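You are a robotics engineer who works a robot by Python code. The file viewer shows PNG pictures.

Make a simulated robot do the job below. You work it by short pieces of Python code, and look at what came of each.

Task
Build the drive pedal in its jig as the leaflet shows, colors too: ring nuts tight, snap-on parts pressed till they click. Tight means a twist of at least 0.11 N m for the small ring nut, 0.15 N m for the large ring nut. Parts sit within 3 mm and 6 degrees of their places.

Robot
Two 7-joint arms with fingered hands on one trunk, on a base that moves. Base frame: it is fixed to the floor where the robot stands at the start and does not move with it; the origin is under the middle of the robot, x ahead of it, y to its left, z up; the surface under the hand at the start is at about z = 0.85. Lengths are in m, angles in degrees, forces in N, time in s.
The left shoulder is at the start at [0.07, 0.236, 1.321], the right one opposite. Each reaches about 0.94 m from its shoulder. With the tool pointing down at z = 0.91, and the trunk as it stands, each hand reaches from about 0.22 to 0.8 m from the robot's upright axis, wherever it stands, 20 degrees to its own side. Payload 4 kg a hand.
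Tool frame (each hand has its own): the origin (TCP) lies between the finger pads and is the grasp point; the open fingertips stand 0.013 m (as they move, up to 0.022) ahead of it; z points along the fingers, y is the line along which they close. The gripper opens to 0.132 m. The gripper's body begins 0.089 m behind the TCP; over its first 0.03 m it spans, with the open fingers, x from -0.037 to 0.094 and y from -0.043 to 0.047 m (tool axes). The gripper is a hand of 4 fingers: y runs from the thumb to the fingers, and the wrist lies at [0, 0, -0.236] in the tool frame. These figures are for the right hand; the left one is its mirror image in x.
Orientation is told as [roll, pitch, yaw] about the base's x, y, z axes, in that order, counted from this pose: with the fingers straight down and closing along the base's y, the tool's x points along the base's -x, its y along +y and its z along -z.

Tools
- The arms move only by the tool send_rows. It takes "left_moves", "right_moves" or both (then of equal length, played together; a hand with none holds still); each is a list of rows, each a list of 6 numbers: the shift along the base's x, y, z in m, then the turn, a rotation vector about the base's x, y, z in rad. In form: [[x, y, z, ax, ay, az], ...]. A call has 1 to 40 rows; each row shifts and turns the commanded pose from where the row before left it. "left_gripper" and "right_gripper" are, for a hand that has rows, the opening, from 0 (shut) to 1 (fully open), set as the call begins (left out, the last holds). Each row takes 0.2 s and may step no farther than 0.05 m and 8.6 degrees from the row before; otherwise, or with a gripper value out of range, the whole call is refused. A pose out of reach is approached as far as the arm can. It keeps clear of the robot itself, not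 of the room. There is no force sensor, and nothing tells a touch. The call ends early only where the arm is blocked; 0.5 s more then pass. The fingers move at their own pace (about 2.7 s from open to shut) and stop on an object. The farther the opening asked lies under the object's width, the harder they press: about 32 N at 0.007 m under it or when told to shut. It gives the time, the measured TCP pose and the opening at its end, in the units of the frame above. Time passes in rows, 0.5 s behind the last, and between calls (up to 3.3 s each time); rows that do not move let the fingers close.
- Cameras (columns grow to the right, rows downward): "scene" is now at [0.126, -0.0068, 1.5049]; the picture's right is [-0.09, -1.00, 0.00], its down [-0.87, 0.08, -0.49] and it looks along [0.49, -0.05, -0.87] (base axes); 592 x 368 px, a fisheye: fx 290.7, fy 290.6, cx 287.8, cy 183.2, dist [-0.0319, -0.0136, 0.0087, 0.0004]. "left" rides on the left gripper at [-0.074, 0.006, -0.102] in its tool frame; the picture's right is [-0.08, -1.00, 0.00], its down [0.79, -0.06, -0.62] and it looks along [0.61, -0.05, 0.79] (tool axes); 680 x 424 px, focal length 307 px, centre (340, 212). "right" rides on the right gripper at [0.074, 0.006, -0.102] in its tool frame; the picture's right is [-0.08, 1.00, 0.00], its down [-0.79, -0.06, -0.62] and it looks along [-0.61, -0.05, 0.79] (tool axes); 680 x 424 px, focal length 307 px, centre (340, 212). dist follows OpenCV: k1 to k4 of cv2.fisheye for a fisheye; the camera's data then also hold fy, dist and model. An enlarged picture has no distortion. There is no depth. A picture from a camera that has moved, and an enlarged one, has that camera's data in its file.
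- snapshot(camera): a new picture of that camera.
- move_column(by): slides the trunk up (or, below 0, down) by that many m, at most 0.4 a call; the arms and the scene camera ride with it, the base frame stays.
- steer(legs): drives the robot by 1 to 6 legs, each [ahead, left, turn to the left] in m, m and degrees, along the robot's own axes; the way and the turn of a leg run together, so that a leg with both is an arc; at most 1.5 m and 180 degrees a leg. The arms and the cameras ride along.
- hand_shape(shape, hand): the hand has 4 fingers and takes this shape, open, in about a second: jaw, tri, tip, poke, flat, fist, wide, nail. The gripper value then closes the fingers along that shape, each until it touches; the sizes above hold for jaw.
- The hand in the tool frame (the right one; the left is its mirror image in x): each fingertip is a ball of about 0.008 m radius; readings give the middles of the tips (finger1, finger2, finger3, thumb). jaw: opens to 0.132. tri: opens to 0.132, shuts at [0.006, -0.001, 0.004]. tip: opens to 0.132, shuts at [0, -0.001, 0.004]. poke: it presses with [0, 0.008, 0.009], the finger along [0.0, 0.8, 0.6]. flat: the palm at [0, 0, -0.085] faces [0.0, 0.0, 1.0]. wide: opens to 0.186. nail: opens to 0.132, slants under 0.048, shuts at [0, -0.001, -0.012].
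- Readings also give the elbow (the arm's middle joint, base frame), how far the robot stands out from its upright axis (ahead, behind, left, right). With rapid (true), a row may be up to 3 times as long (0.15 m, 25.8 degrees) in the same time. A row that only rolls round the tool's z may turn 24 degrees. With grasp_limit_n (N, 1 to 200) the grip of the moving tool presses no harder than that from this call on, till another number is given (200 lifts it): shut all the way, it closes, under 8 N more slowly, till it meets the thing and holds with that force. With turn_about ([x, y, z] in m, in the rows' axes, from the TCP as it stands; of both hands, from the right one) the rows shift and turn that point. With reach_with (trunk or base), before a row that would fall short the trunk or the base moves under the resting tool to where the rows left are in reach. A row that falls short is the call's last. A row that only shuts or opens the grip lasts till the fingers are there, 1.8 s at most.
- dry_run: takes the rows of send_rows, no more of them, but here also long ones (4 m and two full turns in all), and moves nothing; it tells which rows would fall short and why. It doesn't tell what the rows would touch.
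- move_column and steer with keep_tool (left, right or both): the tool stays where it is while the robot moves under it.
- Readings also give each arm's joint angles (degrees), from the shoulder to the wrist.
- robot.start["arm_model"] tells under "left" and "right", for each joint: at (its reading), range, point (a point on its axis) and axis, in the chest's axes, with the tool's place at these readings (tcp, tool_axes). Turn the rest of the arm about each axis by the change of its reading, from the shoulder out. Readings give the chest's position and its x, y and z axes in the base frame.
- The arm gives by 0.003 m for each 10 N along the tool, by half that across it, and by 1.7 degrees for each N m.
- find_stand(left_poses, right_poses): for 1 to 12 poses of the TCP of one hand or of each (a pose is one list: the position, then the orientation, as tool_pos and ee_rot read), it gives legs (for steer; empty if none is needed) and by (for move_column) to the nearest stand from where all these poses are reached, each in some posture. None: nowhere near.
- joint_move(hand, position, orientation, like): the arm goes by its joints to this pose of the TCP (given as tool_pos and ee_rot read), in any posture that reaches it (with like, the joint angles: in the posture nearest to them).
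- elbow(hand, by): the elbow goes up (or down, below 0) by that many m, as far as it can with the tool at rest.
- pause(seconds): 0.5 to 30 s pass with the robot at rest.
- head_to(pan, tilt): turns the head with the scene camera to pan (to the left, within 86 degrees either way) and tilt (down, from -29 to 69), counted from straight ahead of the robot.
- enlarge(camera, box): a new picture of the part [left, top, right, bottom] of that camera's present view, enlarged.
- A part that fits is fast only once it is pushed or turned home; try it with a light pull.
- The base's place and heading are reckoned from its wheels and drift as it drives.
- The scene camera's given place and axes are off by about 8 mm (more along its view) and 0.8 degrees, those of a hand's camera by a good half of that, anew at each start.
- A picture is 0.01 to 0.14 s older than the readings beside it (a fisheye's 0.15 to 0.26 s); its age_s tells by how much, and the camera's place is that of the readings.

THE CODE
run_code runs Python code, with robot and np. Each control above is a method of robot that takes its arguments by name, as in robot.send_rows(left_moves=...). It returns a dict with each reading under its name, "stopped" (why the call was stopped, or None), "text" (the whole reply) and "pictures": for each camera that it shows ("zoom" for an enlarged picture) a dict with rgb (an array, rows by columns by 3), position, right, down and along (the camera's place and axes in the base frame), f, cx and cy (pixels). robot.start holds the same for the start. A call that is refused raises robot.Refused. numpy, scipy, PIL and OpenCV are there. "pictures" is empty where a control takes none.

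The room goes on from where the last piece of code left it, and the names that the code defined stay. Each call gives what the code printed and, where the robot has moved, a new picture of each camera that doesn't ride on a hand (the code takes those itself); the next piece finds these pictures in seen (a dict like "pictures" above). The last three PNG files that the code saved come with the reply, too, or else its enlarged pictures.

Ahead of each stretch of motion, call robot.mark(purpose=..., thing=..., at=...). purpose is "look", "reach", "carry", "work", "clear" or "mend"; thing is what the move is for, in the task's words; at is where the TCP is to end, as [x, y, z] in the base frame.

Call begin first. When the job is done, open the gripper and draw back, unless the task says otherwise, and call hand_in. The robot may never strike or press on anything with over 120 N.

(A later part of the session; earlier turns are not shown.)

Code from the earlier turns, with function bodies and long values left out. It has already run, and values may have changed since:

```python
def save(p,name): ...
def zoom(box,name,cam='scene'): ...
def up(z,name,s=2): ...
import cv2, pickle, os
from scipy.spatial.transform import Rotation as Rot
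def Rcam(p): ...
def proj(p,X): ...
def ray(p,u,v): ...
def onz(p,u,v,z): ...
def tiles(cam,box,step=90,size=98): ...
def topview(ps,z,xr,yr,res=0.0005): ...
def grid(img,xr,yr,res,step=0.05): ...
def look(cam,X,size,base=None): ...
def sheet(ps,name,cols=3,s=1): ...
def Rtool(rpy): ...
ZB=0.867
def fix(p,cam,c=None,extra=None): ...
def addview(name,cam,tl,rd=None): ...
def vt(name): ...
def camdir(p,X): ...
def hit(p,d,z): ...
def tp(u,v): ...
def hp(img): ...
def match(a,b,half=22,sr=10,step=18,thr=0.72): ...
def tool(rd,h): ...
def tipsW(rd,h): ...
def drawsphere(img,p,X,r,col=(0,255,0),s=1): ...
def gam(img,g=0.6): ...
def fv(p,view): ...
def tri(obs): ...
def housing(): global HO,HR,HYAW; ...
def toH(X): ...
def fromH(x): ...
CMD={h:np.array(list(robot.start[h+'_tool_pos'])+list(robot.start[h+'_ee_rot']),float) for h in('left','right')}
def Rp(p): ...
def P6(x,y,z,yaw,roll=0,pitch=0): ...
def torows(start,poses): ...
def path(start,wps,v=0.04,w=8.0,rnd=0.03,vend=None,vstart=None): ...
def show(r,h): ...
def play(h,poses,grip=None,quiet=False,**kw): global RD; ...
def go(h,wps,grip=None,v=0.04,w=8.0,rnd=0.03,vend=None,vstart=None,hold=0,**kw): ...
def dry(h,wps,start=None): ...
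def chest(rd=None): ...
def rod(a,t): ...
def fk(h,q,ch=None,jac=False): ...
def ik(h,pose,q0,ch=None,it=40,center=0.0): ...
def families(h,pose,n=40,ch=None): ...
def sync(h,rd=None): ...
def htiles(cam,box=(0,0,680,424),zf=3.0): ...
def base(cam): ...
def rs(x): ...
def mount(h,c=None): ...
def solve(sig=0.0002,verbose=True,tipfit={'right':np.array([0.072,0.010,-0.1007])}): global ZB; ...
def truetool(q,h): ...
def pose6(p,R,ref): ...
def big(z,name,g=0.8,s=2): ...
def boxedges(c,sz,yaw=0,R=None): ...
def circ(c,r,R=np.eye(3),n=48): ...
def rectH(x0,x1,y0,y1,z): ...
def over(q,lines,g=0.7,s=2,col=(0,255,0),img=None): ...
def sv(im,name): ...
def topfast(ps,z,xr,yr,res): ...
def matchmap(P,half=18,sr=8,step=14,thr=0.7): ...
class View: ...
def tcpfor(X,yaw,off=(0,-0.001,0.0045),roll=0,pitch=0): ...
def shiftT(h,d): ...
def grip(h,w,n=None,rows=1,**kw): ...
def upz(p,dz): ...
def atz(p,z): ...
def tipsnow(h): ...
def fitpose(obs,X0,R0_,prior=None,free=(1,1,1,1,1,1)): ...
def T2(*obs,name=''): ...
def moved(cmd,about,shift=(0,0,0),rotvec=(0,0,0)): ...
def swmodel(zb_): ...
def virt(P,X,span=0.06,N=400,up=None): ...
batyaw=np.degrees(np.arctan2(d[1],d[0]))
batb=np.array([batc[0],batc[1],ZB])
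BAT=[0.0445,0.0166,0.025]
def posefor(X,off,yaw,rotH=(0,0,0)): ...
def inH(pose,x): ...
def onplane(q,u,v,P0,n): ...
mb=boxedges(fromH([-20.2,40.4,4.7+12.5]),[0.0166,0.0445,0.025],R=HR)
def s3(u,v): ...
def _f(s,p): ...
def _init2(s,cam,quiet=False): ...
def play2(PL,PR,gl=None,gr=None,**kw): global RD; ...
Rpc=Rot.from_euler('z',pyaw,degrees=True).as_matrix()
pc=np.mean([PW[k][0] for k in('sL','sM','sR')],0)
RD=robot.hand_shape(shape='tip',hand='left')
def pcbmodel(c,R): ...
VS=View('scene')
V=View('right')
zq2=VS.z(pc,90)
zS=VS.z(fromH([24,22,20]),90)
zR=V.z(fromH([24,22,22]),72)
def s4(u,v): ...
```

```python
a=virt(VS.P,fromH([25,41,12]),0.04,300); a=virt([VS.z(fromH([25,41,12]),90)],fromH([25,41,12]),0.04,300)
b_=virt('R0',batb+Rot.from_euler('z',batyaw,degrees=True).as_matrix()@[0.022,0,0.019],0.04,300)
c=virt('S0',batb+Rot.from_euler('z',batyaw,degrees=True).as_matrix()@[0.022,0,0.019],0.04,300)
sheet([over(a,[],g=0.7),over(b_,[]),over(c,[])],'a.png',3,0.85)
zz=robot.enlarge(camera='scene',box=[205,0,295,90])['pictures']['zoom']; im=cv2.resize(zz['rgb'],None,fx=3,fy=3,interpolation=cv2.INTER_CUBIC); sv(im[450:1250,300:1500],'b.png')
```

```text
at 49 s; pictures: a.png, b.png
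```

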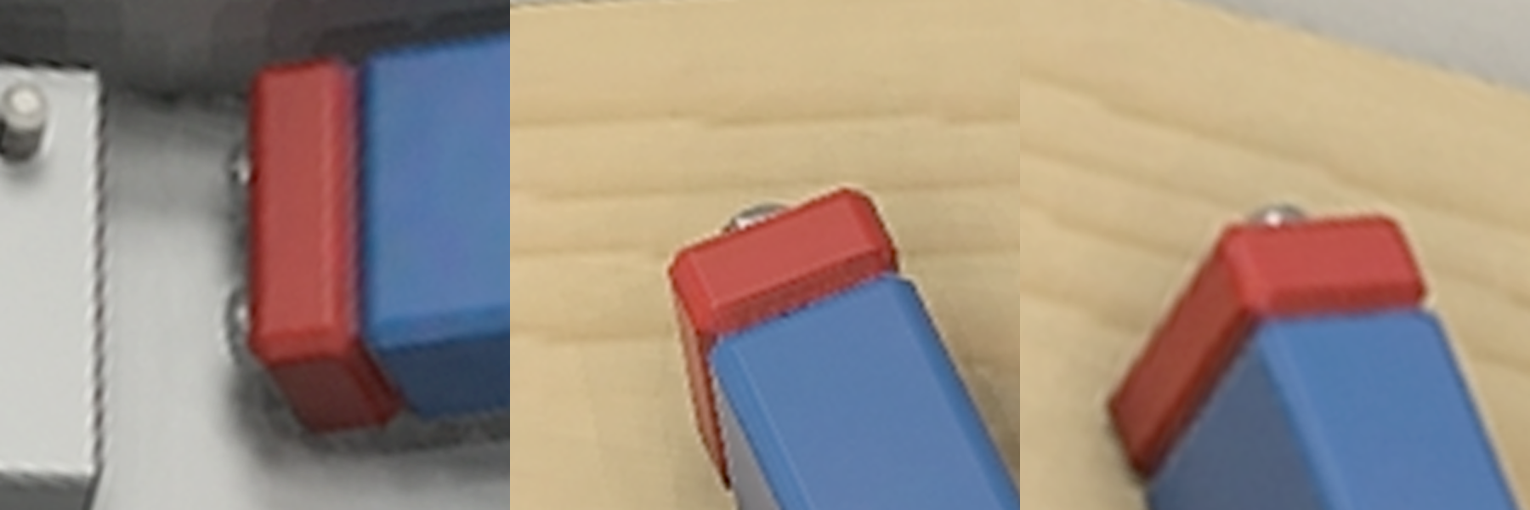

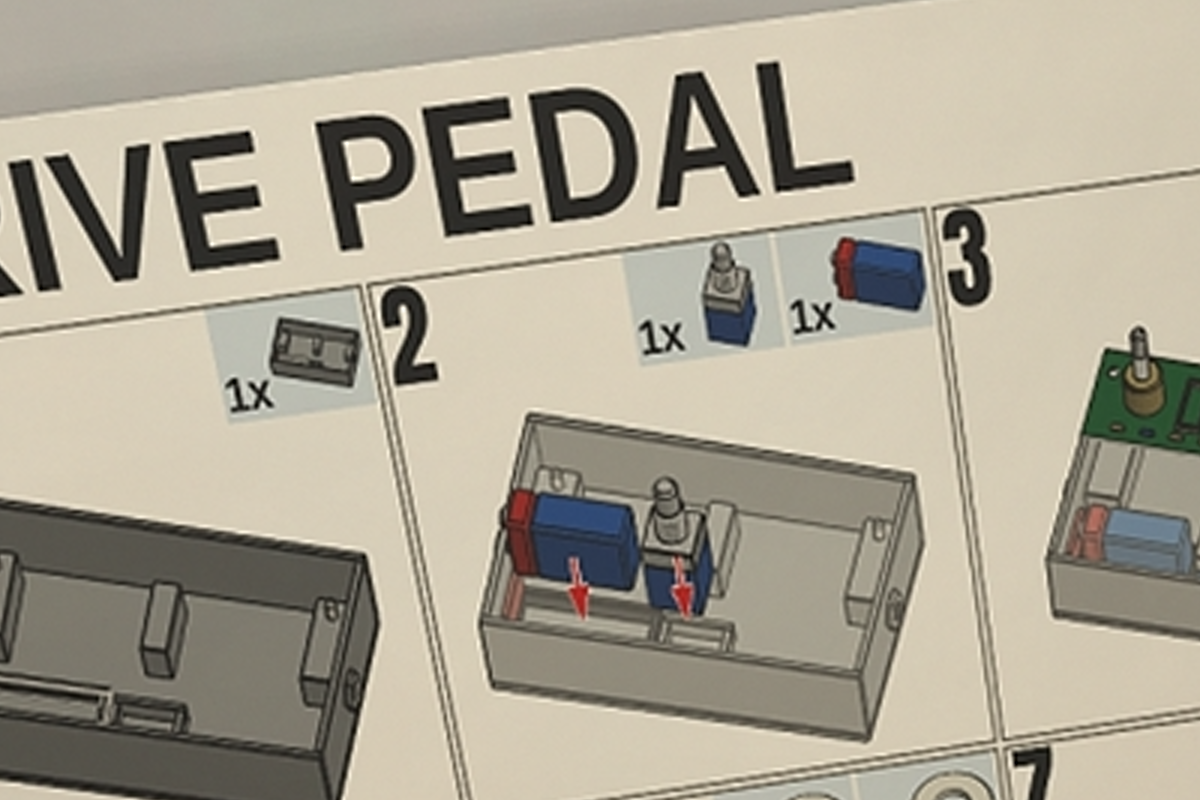

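```python
big(V.base,'a.png',0.7)
def Rfrom(yH,lean):
    """tool rotation from the pinch direction (housing axes) and a lean of the hand's top towards +x"""
    y=np.array(yH,float); y/=np.linalg.norm(y); zt=-np.array([np.sin(np.radians(lean)),0,np.cos(np.radians(lean))]); zt-=y*(zt@y); zt/=np.linalg.norm(zt)
    return HR@np.stack([np.cross(y,zt),y,zt],1)
Rm=Rfrom([0,-np.cos(np.radians(13)),np.sin(np.radians(13))],-36)
def mendpose(thumbH,w=52): 
    return pose6(fromH(thumbH)-Rm@np.array([0,-(w/2+10.3),4.3])/1000,Rm,[0,0,0,0,0,188])
m1=mendpose([25.6,52,29]); m2=mendpose([25.6,50,25.5]); m3=mendpose([25.6,40.5,25]); m4=mendpose([25.6,42.5,18])
for m_ in(m1,m2,m3,m4):
    print(np.round(m_,3),'thumb',inH(m_,[0,-36.3,4.3]).round(),inH(m_,[0,-42,-15]).round(),'finger',inH(m_,[0,33.5,5]).round(),inH(m_,[0,47.5,-12]).round(),'idle',inH(m_,[23,100,-10]).round(),inH(m_,[-23,100,-10]).round(),inH(m_,[-23,90,-2]).round(),'palm',inH(m_,[-40,0,-85]).round())
Rs_=Rot.from_rotvec(HR@[42,0,0],degrees=True).as_matrix()@Rtool([0,0,90+HYAW]); sd=pose6(fromH([-55,-185,16]),Rs_,[0,0,0,0,0,98]); print(sd,inH(sd,[94,6,-89]).round(),inH(sd,[23,90,0]).round())
r=dry('right',[upz(m1,0.06),m1,m4,upz(m4,0.06),upz(sd,0.06),sd,P6(*fromH([-55,-185,60]),8),P6(*fromH([-55,-185,25]),8)])
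q=np.array(RD['right_joint angles'])
for p in [upz(m1,0.06),m4,upz(sd,0.06),sd]:
    q,e,m,pt=ik('right',p,q,it=60,center=10); print(np.round(q),round(e,4),round(m),pt[3].round(2))
print(toH(onz(vt('S0')[0],*proj(vt('S0')[0],[0.36,-0.19,ZB])[0],ZB)))
im=topfast(vt('S1'),ZB,(0.30,0.52),(-0.40,-0.05),0.0003); sv(grid(im,(0.30,0.52),(-0.40,-0.05),0.0003,0.02),'b.png'); print(fromH([-55,-185,0]))
```

```text
[  0.444  -0.016   0.911  16.066  35.623 197.581] thumb [26. 52. 29.] [14. 61. 43.] finger [ 26. -16.  44.] [ 16. -27.  61.] idle [ 35. -75.  84.] [ -1. -81.  57.] [  3. -73.  49.] palm [-60.  27.  84.]
[  0.444  -0.018   0.907  16.066  35.623 197.581] thumb [26. 50. 25.] [14. 59. 39.] finger [ 26. -18.  41.] [ 16. -29.  57.] idle [ 35. -77.  81.] [ -1. -83.  54.] [  3. -75.  45.] palm [-60.  25.  80.]
[  0.446  -0.027   0.907  16.066  35.623 197.581] thumb [26. 41. 25.] [14. 50. 39.] finger [ 26. -28.  40.] [ 16. -38.  57.] idle [ 35. -87.  80.] [ -1. -93.  53.] [  3. -85.  45.] palm [-60.  16.  80.]
[  0.445  -0.025   0.9    16.066  35.623 197.581] thumb [26. 42. 18.] [14. 52. 32.] finger [ 26. -26.  33.] [ 16. -36.  50.] idle [ 35. -85.  73.] [ -1. -91.  46.] [  3. -83.  38.] palm [-60.  18.  73.]
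[  0.3952  -0.2273   0.8862  -0.     -42.      98.0589] [ -61. -314.   19.] [-145. -202.    1.]
every row is in reach
right fingertips at the last pose, as now bent (base frame): [[0.359, -0.129, 0.908], [0.387, -0.164, 0.891], [0.405, -0.122, 0.908], [0.405, -0.291, 0.892]]
[ 114.  -11. -132.  132.  -73.  -32.  -51.] 0.0001 11 [ 0.39 -0.09  1.44]
[  99.   -9. -137.  124.  -76.  -42.  -54.] 0.0001 8 [ 0.41 -0.11  1.35]
[  89.   79. -113.  110.  -51.   31.  -65.] 0.0 33 [ 0.17 -0.52  1.31]
[  76.   75. -108.  104.  -45.   29.  -69.] 0.0 39 [ 0.19 -0.51  1.28]
[ -84.6192 -143.164     0.    ]
[ 0.3952 -0.2273  0.8702]
at 49 s; pictures: scene, a.png, b.png
```

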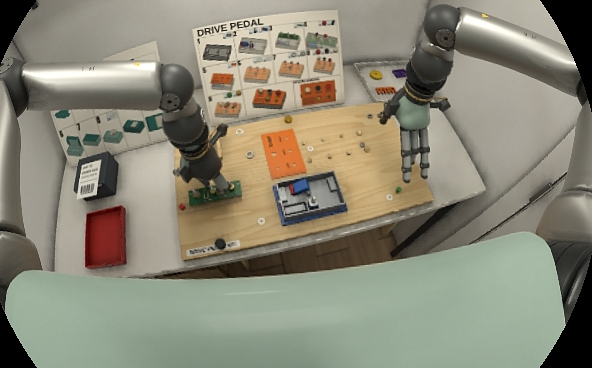

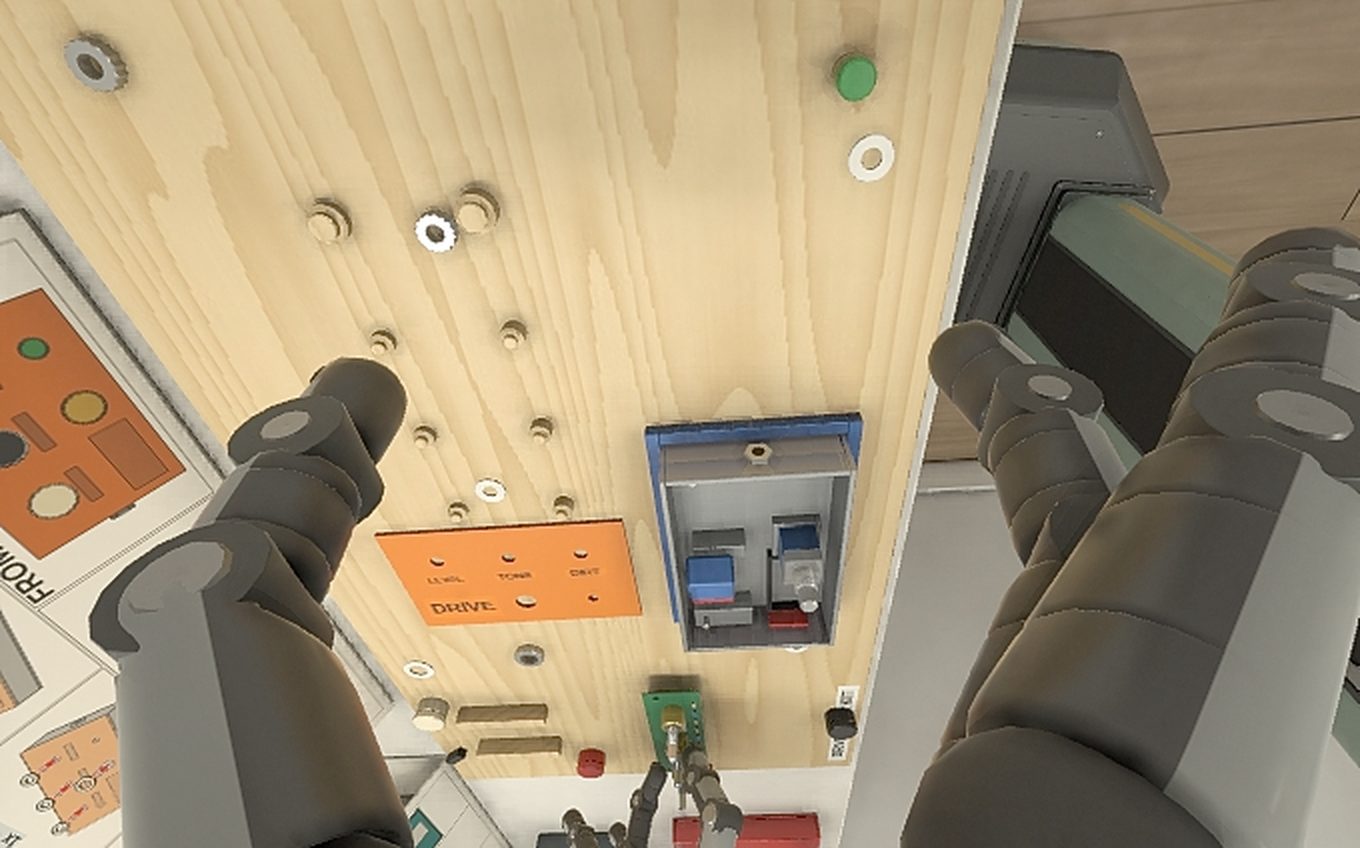

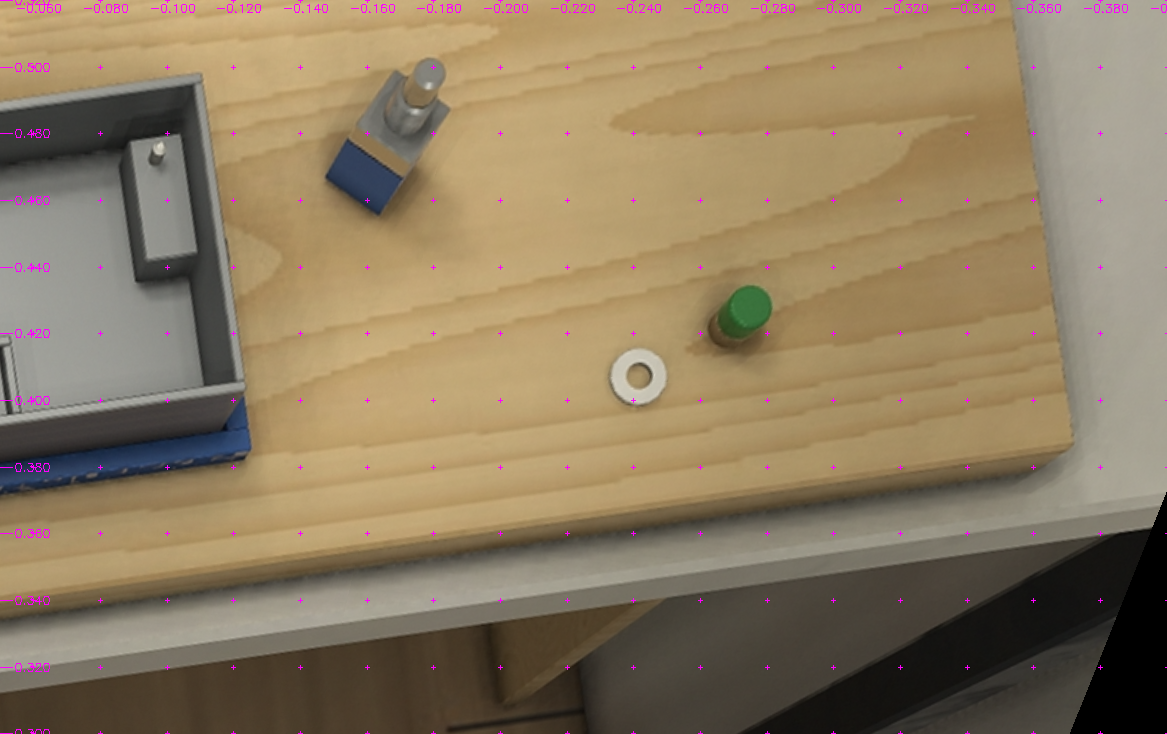

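```python
m1=mendpose([25.0,50.5,29]); OFFR=np.array([0.001,0.0005,0,0,0,0])
robot.mark(purpose='mend',thing='battery',at=list(map(float,m1[:3])))
go('right',[upz(m1,0.06)-OFFR,upz(m1,0.03)-OFFR,upz(m1,0.004)-OFFR],grip=0.052,v=0.035,rnd=0.02,vend=0.005); print(RD['right_fingertips'])
V=View('right'); z=V.z(fromH([25,20,25]),190); im=over(z,[rectH(2,38,54.3,69.5,17.7)],col=(255,0,0))
sv(im,'a.png'); T=np.array([V.fromT(np.array(t)*1000) for t in RD['right_fingertips']]); print(toH(T).round(1))
VS=View('scene'); zS=VS.z(fromH([24,22,30]),90); big(zS,'b.png')
```

```text
right t=53.0 [ 0.4437 -0.0158  0.9171] [  16.2   35.6 -162.1] off mm [1.  2.2 2.4] deg [ 0.1 -0.   0.3] w 0.0518 stop None
[[0.0225, 0.1022, -0.0123], [0.0002, 0.0338, 0.0047], [-0.0229, 0.1024, -0.0113], [0.0002, -0.0366, 0.0042]]
view right n=245 med 0.12 e [-0.24  0.2  -0.66] [-0.14  0.04 -0.07] | true-cmd mm [1.34 0.31 1.01] deg [ 0.25 -0.21  0.33]
[[ 33.9 -78.4  91.6]
 [ 25.8 -18.1  49.7]
 [ -2.  -85.2  64.5]
 [ 25.3  50.6  34. ]]
view scene n=1127 med 0.09 e [-0.    0.14 -0.09] [-0.02  0.01 -0.  ]
at 53 s; pictures: scene, a.png, b.png
```

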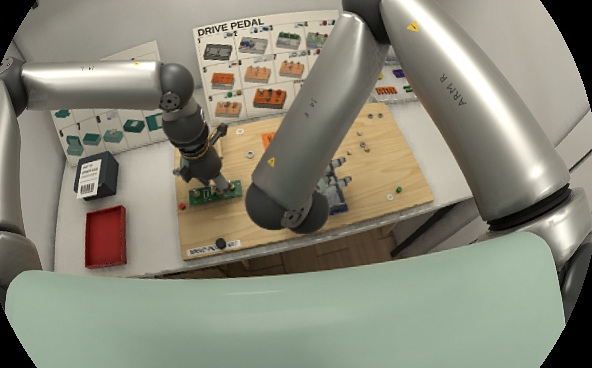

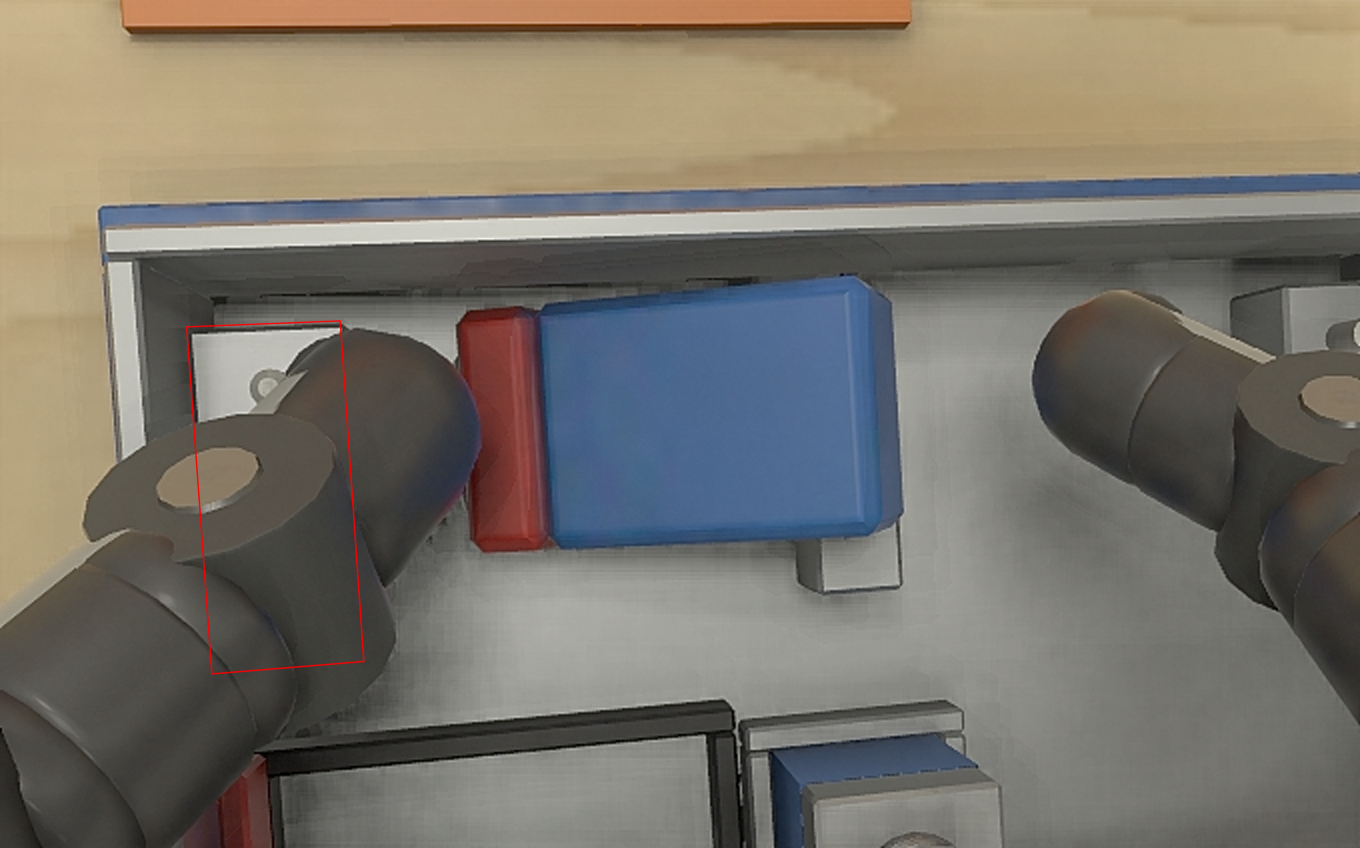

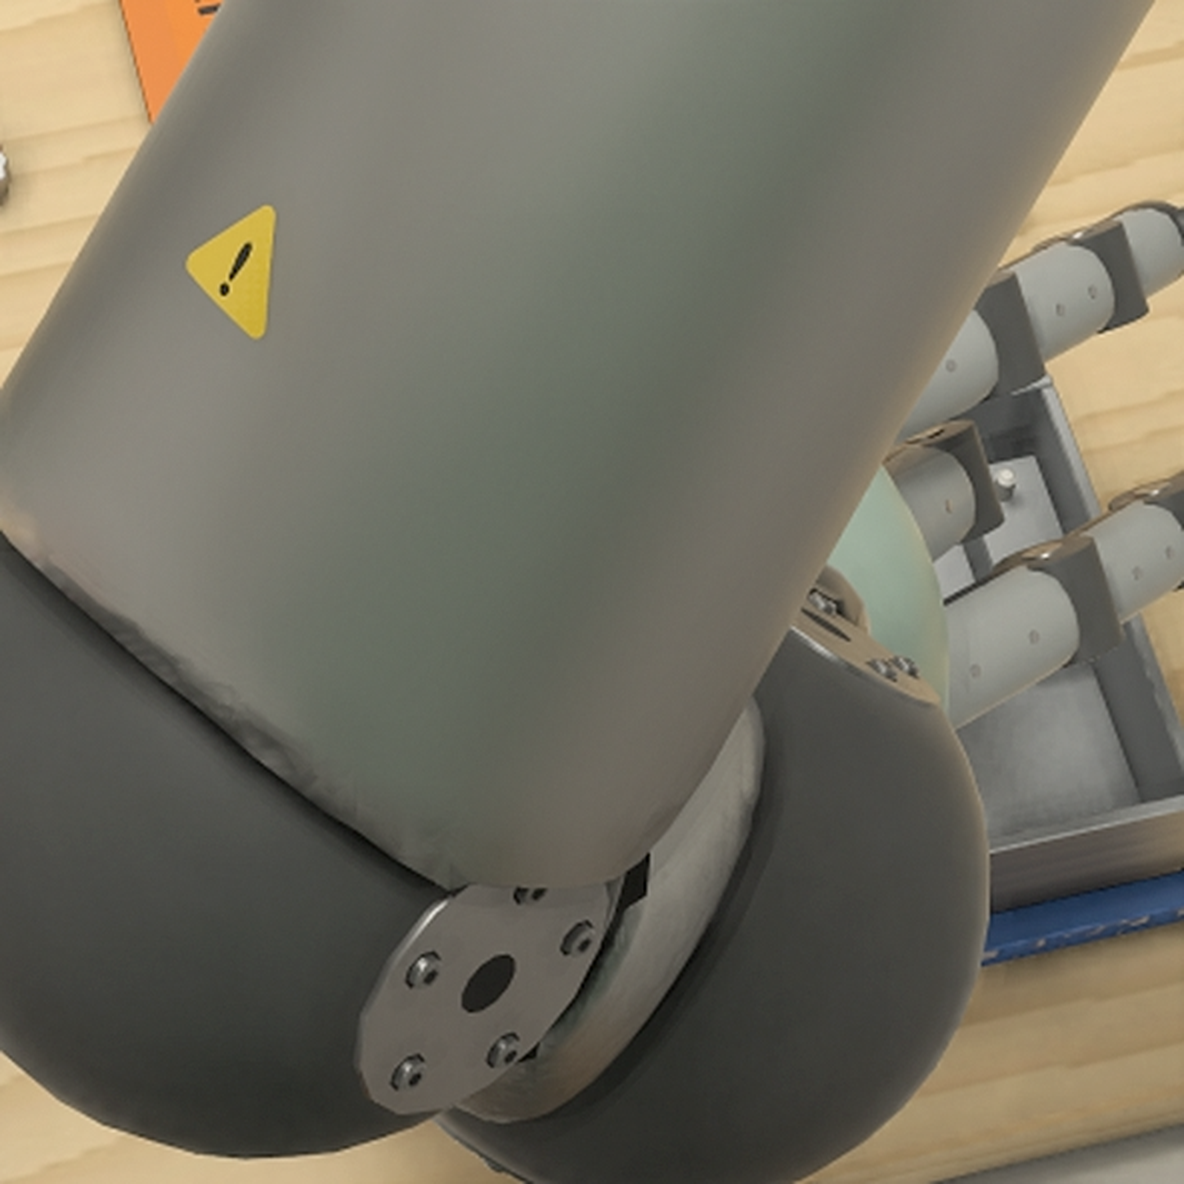

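```python
def shiftH(p,d): q=np.array(p,float); q[:3]+=HR@np.array(d,float)/1000; return q
th0=np.array([25.3,50.6,34.0]); c0=CMD['right'].copy()
TH=lambda t: shiftH(c0,np.array(t)-th0)
go('right',[TH([25.6,49.6,25.8]),TH([25.6,40.0,24.0])],v=0.003,rnd=0.001)
V=View('right'); z=V.z(fromH([25,15,25]),190); im=over(z,[rectH(2,38,54.3,69.5,17.7)],col=(255,0,0))
sv(im,'a.png'); T=np.array([V.fromT(np.array(t)*1000) for t in RD['right_fingertips']]); print(toH(T).round(1))
```

```text
right t=54.7 [ 0.4447 -0.0278  0.9046] [  16.    35.5 -162.3] off mm [ 0.2  0.6 -0.1] deg [-0.1 -0.1  0.1] w 0.0518 stop None
view right n=152 med 0.09 e [-0.34 -0.58 -0.15] [-0.12 -0.05  0.04] | true-cmd mm [0.96 0.02 0.4 ] deg [ 0.16 -0.22  0.28]
[[ 33.8 -89.3  80.9]
 [ 25.7 -28.9  39.1]
 [ -2.1 -96.   53.8]
 [ 25.1  39.7  23.4]]
at 55 s; pictures: scene, a.png
```

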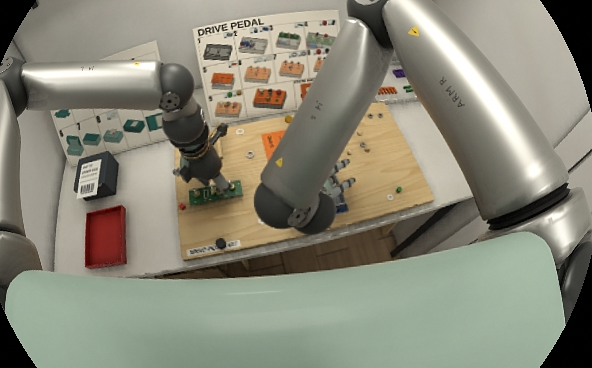

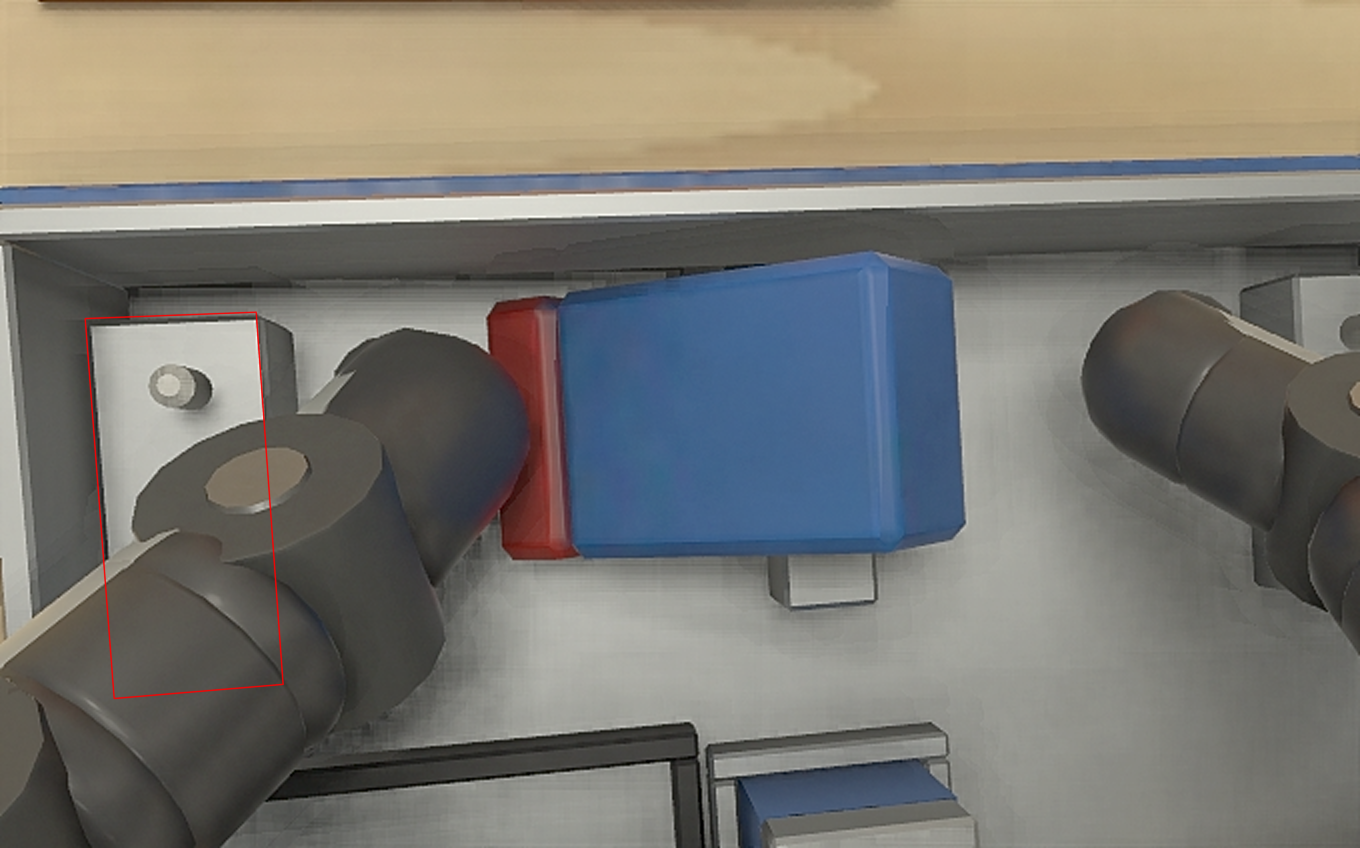

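```python
# battery frame: x to the red end, z to its true top, y across the thickness
Rb0=HR@np.stack([[0,np.cos(.5),-np.sin(.5)],[0,-np.sin(.5),-np.cos(.5)],[-1,0,0]],1); print(np.linalg.det(Rb0))
Rb0[:,1]=np.cross(Rb0[:,2],Rb0[:,0]); sg=np.sign(Rb0[2,1]); print(sg)
obs=[(z,866,264,(-20.5,8.3*sg,-11.35)),(z,876,537,(-20.5,8.3*sg,11.35)),(z,497,305,(20.5,8.3*sg,-11.35)),(z,513,553,(20.5,8.3*sg,11.35)),(z,963,523,(-22,-6.8*sg,11.35)),(z,950,277,(-22,-6.8*sg,-11.35))]
Xc,Rb=fitpose(obs,fromH([25.6,12,23]),Rb0); print(toH(Xc),HR.T@Rb)
for p in[(22,8.3*sg,0),(22,-8.3*sg,0),(-22,8.3*sg,0),(-22,-8.3*sg,0)]: print(toH(Xc+Rb@np.array(p)/1000).round(1))
```

```text
0.9999999999999999
-1.0
fit resid mm [-0.31  0.09  0.11 -0.08 -0.21  0.81 -0.31 -0.89  0.36 -0.03  0.36  0.1 ]
[25.4252 10.8826 25.6479] [[ 0.0049  0.002  -1.    ]
 [ 0.7716 -0.6361  0.0025]
 [-0.6361 -0.7716 -0.0047]]
[25.5 33.1 18.1]
[25.6 22.6  5.2]
[25.3 -0.8 46. ]
[ 25.3 -11.4  33.2]
at 55 s; pictures: none, as the robot has not moved
```

```python
Rm=Rfrom([0,-np.cos(np.radians(24.5)),np.sin(np.radians(24.5))],-38)
off=V.off*[1,1,1,0,0,0]
a=mendpose([25.5,42.5,21.5],48)-off; b_=mendpose([25.5,42.2,17.0],46)-off
print(inH(b_,[0,30.5,5]).round(),inH(b_,[-23,90,-2]).round(),inH(b_,[-40,0,-85]).round(),inH(b_,[0,-56,-42]).round())
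r=dry('right',[a,b_,upz(b_,0.06)])
if 'every row' in r['text']:
    go('right',[a,b_],grip=0.046,v=0.003,w=3,rnd=0.001)
    V=View('right'); z=V.z(fromH([25,15,25]),190); sv(over(z,[rectH(2,38,54.3,69.5,17.7)],col=(255,0,0)),'a.png')
    T=np.array([V.fromT(np.array(t)*1000) for t in RD['right_fingertips']]); print(toH(T).round(1))
```

```text
[ 25. -16.  43.] [  3. -74.  58.] [-64.  29.  68.] [-6. 78. 39.]
right hand would fall short: row 3 (row 3: the arm would meet the robot's body; short by 0.06 m and 1.0 degrees; another posture of the arm reaches the last pose; with reach_with the robot looks for a place from which the rows are in reach)
right fingertips at the last pose, as now bent (base frame): [[0.465, -0.1, 1.028], [0.451, -0.051, 0.975], [0.432, -0.118, 1.002], [0.442, 0.012, 0.947]]
at 55 s; pictures: scene
```

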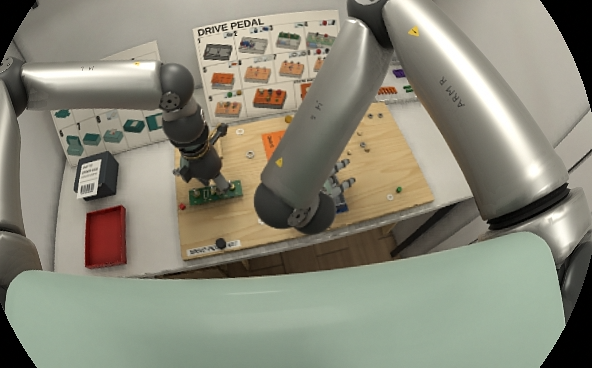

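```python
zb_=V.f(V.base); big(zb_,'a.png',0.6)
```

```text
at 55 s; pictures: a.png
```

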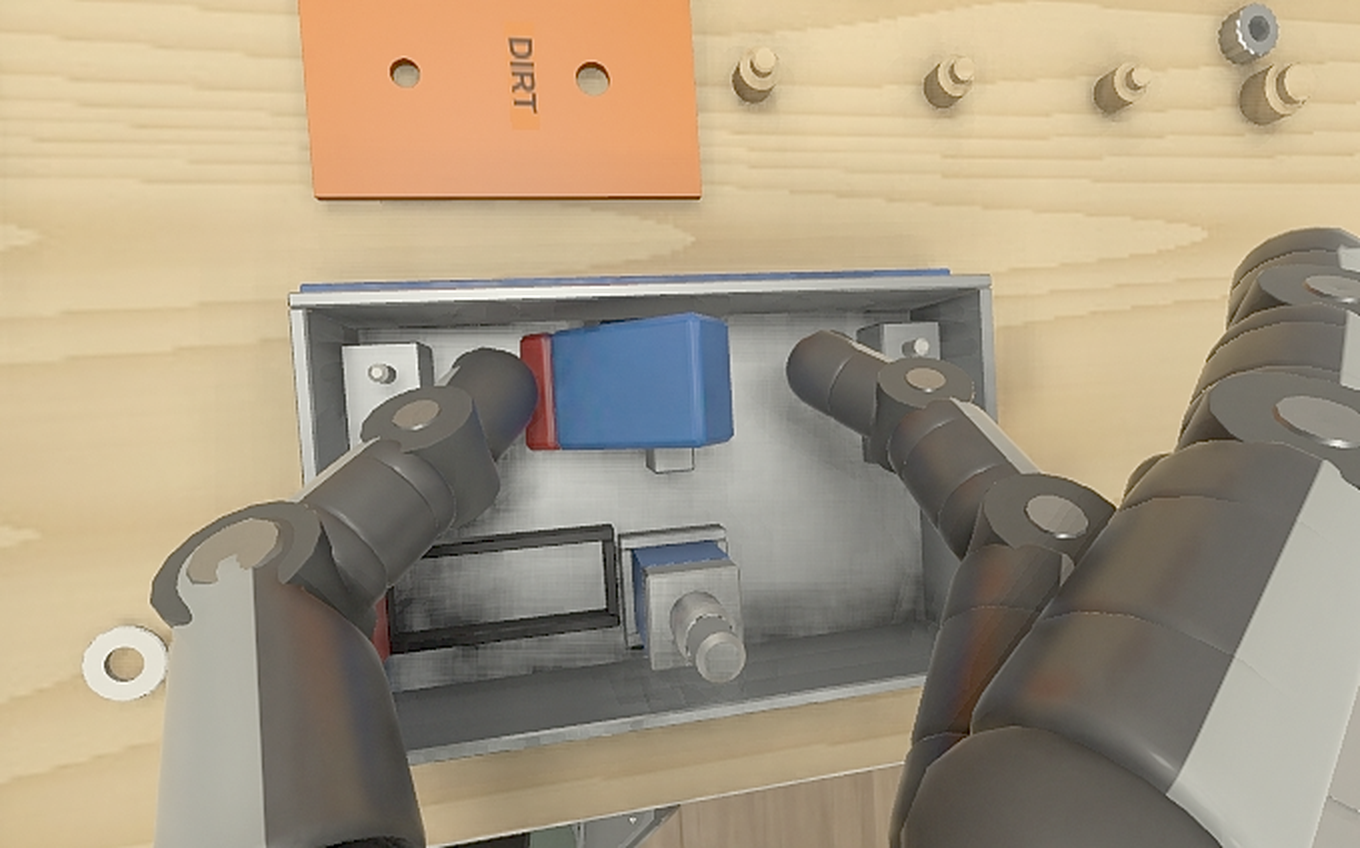

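```python
J={}
for n,uv,x in(('tD',(415,413),10.6),('tP',(232,549),11.8),('fD',(924,378),8.75),('fP',(1056,516),10)):
    J[n]=V.toT(onplane(zb_,*uv,V.fromT([x,0,0]),V.R[:,0])); J[n][0]=0; print(n,J[n].round(1))
def boxd(p,lo,hi): return np.linalg.norm(np.maximum(np.maximum(np.array(lo)-p,p-np.array(hi)),0),axis=-1)
BOX={'wallL':((-45,70,0),(45,72.6,34.4)),'wallR':((-45,-72.6,0),(45,-70,34.4)),'wallF':((42.5,-72,0),(45,72,34.4)),'wallN':((-45,-72,0),(-42.5,72,34.4)),
'blkL':((2,54.3,0),(38,70,17.7)),'sw':((-34.2,-10,0),(-14.2,10,34.4)),'plunger':((-30,-6,0),(-18,6,56)),'red':((-32,66.5,0),(-8,70,25)),'floor':((-45,-72,0),(45,72,4.7))}
def clear(pose,chains):
    out={}
    for ch in chains:
        for (a,ra),(b_,rb) in zip(ch[:-1],ch[1:]):
            t=np.linspace(0,1,12)[:,None]; p=inH(pose,a)*(1-t)+inH(pose,b_)*t; r=ra+(rb-ra)*t[:,0]
            for k,(lo,hi) in BOX.items(): out[k]=min(out.get(k,99),(boxd(p,lo,hi)-r).min())
    return {k:round(v,1) for k,v in out.items() if v<6}
ch=[[([0,-33.5,4.2],9.3),(J['tD']+[0,2.6,0],10.6),(J['tP']+[0,1.5,0],12),([0,-30,-85],12)],[([0,30.8,4.7],8),(J['fD']-[0,2.6,0],8.8),(J['fP']-[0,1.5,0],10),([0,30,-85],10)]]
for roll in(16,20,24.5):
    for lean in(-38,-30,-22):
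        Rm=Rfrom([0,-np.cos(np.radians(roll)),np.sin(np.radians(roll))],lean); p=mendpose([25.5,42,17.2],46)
        r=robot.dry_run(right_moves=torows(CMD['right'],[p,shiftH(p,[0,-5,15])]))
        print(roll,lean,clear(p,ch),inH(p,[0,30.8,4.7]).round(1),r['text'][:60].split('\n')[0])
```

```text
tD [  0.  -41.8 -14.9]
tP [  0.  -56.4 -45.6]
fD [  0.   47.5 -11.7]
fP [  0.   53.6 -45.9]
16 -38 {'wallL': np.float64(-2.9), 'blkL': np.float64(-0.6), 'floor': np.float64(3.2)} [ 25.8 -19.7  34.6] every row is in reach
16 -30 {'wallL': np.float64(-1.2), 'blkL': np.float64(-0.3), 'floor': np.float64(3.2)} [ 25.7 -19.7  34.5] every row is in reach
16 -22 {'wallL': np.float64(-0.1), 'blkL': np.float64(-0.0), 'floor': np.float64(3.2)} [ 25.7 -19.7  34.5] every row is in reach
20 -38 {'wallL': np.float64(-5.4), 'blkL': np.float64(-1.2), 'red': np.float64(5.6), 'floor': np.float64(3.2)} [ 25.8 -18.3  38.8] every row is in reach
20 -30 {'wallL': np.float64(-3.6), 'blkL': np.float64(-0.9), 'floor': np.float64(3.2)} [ 25.7 -18.4  38.8] every row is in reach
20 -22 {'wallL': np.float64(-2.5), 'blkL': np.float64(-0.7), 'floor': np.float64(3.2)} [ 25.7 -18.4  38.8] every row is in reach
24.5 -38 {'wallL': np.float64(-8.2), 'blkL': np.float64(-2.1), 'red': np.float64(3.4), 'floor': np.float64(3.2)} [ 25.8 -16.5  43.5] right hand would fall short: row 2 (row 2: the arm would mee
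24.5 -30 {'wallL': np.float64(-6.4), 'blkL': np.float64(-1.6), 'floor': np.float64(3.2)} [ 25.7 -16.5  43.5] every row is in reach
24.5 -22 {'wallL': np.float64(-5.1), 'blkL': np.float64(-1.3), 'floor': np.float64(3.2)} [ 25.7 -16.5  43.4] every row is in reach
at 55 s; pictures: scene
```

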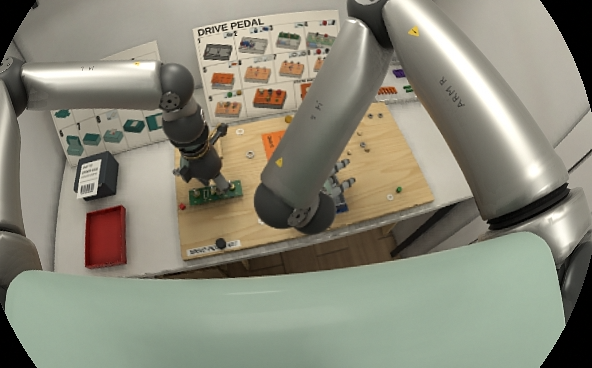

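```python
Rm=Rfrom([0,-np.cos(np.radians(16)),np.sin(np.radians(16))],-31)
a=mendpose([25.5,42.3,22],48)-off; b_=mendpose([25.5,42.0,18.6],46)-off; print(clear(b_+off,ch))
go('right',[a,b_],grip=0.046,v=0.002,w=2,rnd=0.001)
V=View('right'); z=V.z(fromH([25,12,25]),190); sv(over(z,[]),'a.png')
T=np.array([V.fromT(np.array(t)*1000) for t in RD['right_fingertips']]); print(toH(T).round(1))
```

```text
{'wallL': np.float64(-0.4), 'blkL': np.float64(0.6), 'floor': np.float64(4.6)}
right t=56.2 [ 0.4439 -0.0206  0.9021] [  18.8   30.5 -162. ] off mm [-0.3  1.7  1.1] deg [ 0.1 -0.1  0.2] w 0.0481 stop None
view right n=126 med 0.09 e [-0.51 -1.31  0.23] [-0.2   0.02 -0.01] | true-cmd mm [ 0.66 -0.72  0.37] deg [ 0.35 -0.24  0.16]
[[ 35.8 -82.1  81.8]
 [ 25.6 -22.3  36.8]
 [ -3.2 -87.4  58. ]
 [ 24.8  43.5  18. ]]
at 56 s; pictures: scene, a.png
```

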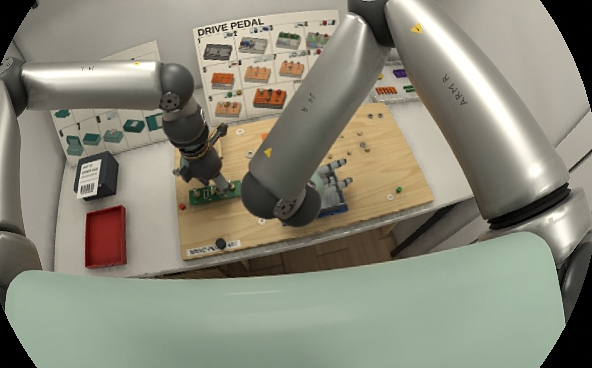

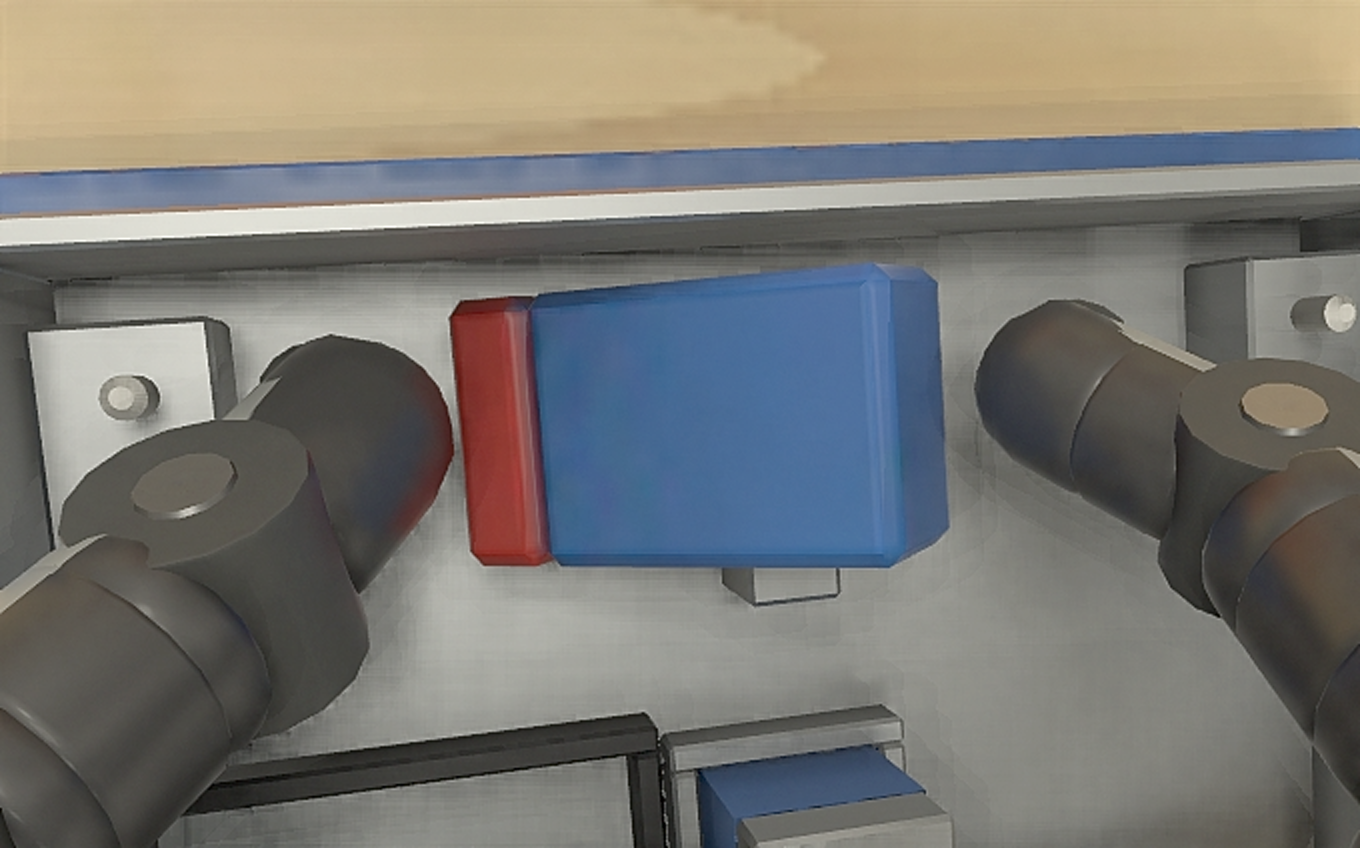

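```python
grip('right',0.0,16)
V=View('right'); z=V.z(V.fromT([0,0,5]),190); sv(over(z,[]),'a.png')
```

```text
right t=57.5 [ 0.4453 -0.0203  0.9049] [  18.9   30.7 -162.2] off mm [1.1 2.  3.9] deg [ 0.2  0.1 -0. ] w 0.0377 stop None
  tips [-0.0008, 0.0238, 0.0043] [0.0002, -0.0262, 0.0016]
view right n=153 med 0.09 e [-0.14 -0.81  0.7 ] [-0.17  0.    0.05] | true-cmd mm [ 1.37 -0.18  3.25] deg [0.33 0.09 0.17]
at 57 s; pictures: scene, a.png
```

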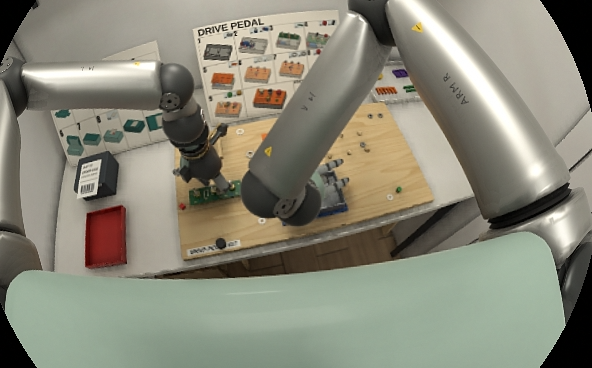

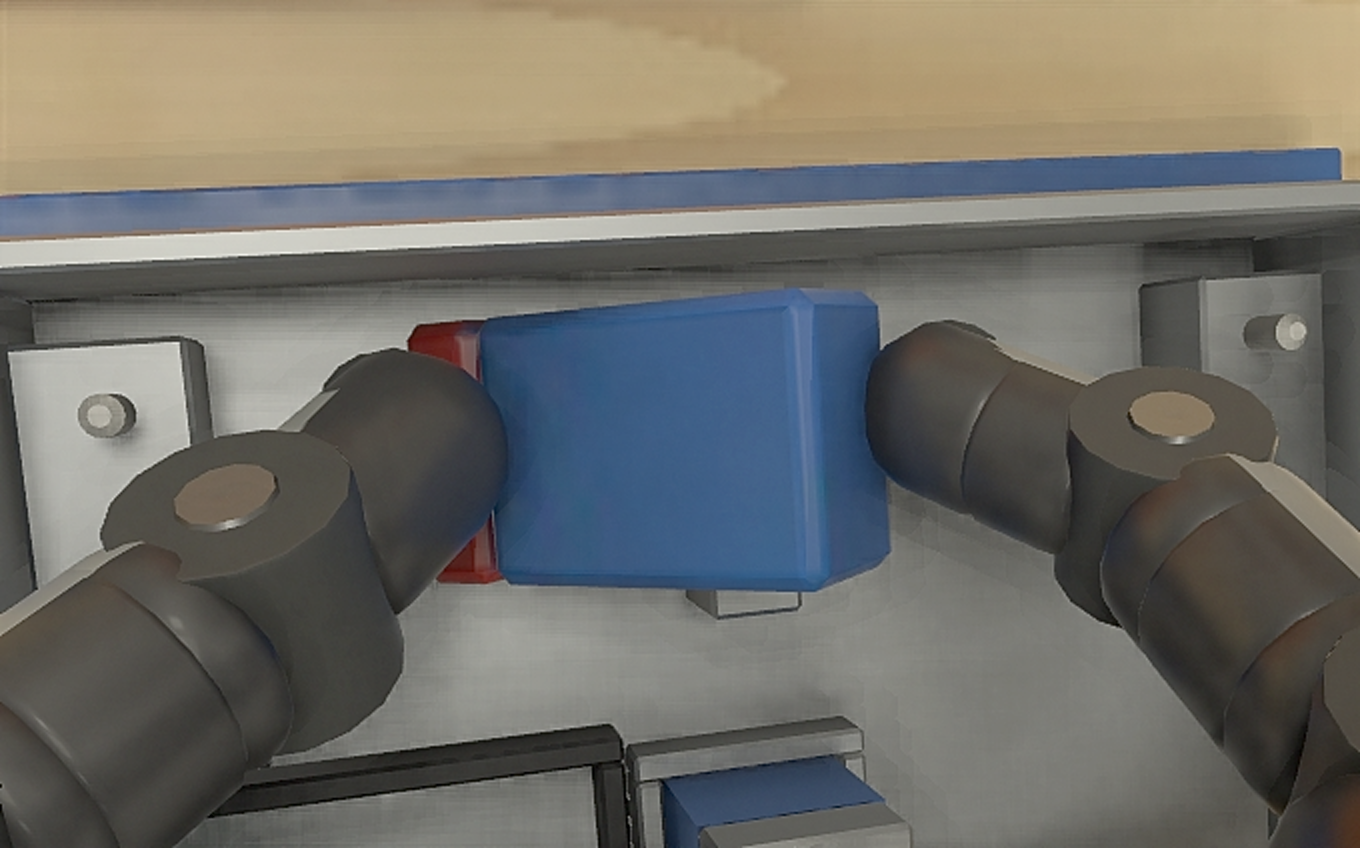

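```python
obs=[(z,785,303,(-20.5,8.3*sg,-11.35)),(z,803,575,(-20.5,8.3*sg,11.35)),(z,414,328,(20.5,8.3*sg,-11.35)),(z,447,578,(20.5,8.3*sg,11.35)),(z,889,551,(-22,-6.8*sg,11.35)),(z,876,303,(-22,-6.8*sg,-11.35))]
Xc2,Rb2=fitpose(obs,Xc,Rb); print(toH(Xc2),HR.T@Rb2)
for p in[(22,8.3*sg,0),(22,-8.3*sg,0),(-22,8.3*sg,0),(-22,-8.3*sg,0)]: print(toH(Xc2+Rb2@np.array(p)/1000).round(1))
T=np.array([V.fromT(np.array(t)*1000) for t in RD['right_fingertips']]); print(toH(T).round(1)); print(((T-Xc2)@Rb2*1000).round(1))
im=over(z,boxedges(Xc2,BAT,R=Rb2))
for t in T[[1,3]]: drawsphere(im,z,t,0.008,s=2,col=(255,0,0))
sv(im,'a.png')
VL=View('left'); big(VL.base,'b.png')
```

```text
fit resid mm [-0.1   0.05 -0.04  0.15  0.24  1.09 -0.77 -0.94  0.43 -0.2   0.24 -0.15]
[24.8891 12.0815 26.3644] [[-0.0019  0.0101 -0.9999]
 [ 0.7037 -0.7104 -0.0085]
 [-0.7105 -0.7037 -0.0058]]
[24.8 33.5 16.6]
[24.9 21.7  4.9]
[24.8  2.5 47.8]
[25.  -9.3 36.2]
[[ 41.7 -72.4  74.6]
 [ 25.2 -13.2  36.9]
 [  2.1 -78.5  49.8]
 [ 24.6  35.5  25.6]]
[[-93.7  26.3 -16.3]
 [-25.3  10.6  -0.2]
 [-80.4  47.6  23.5]
 [ 17.1 -16.1   0.1]]
view left n=256 med 0.08 e [ 2.51  0.05 -1.1 ] [-0.03 -0.    0.02] | true-cmd mm [1.41 2.6  0.56] deg [ 0.13 -0.21 -0.11]
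at 57 s; pictures: a.png, b.png
```

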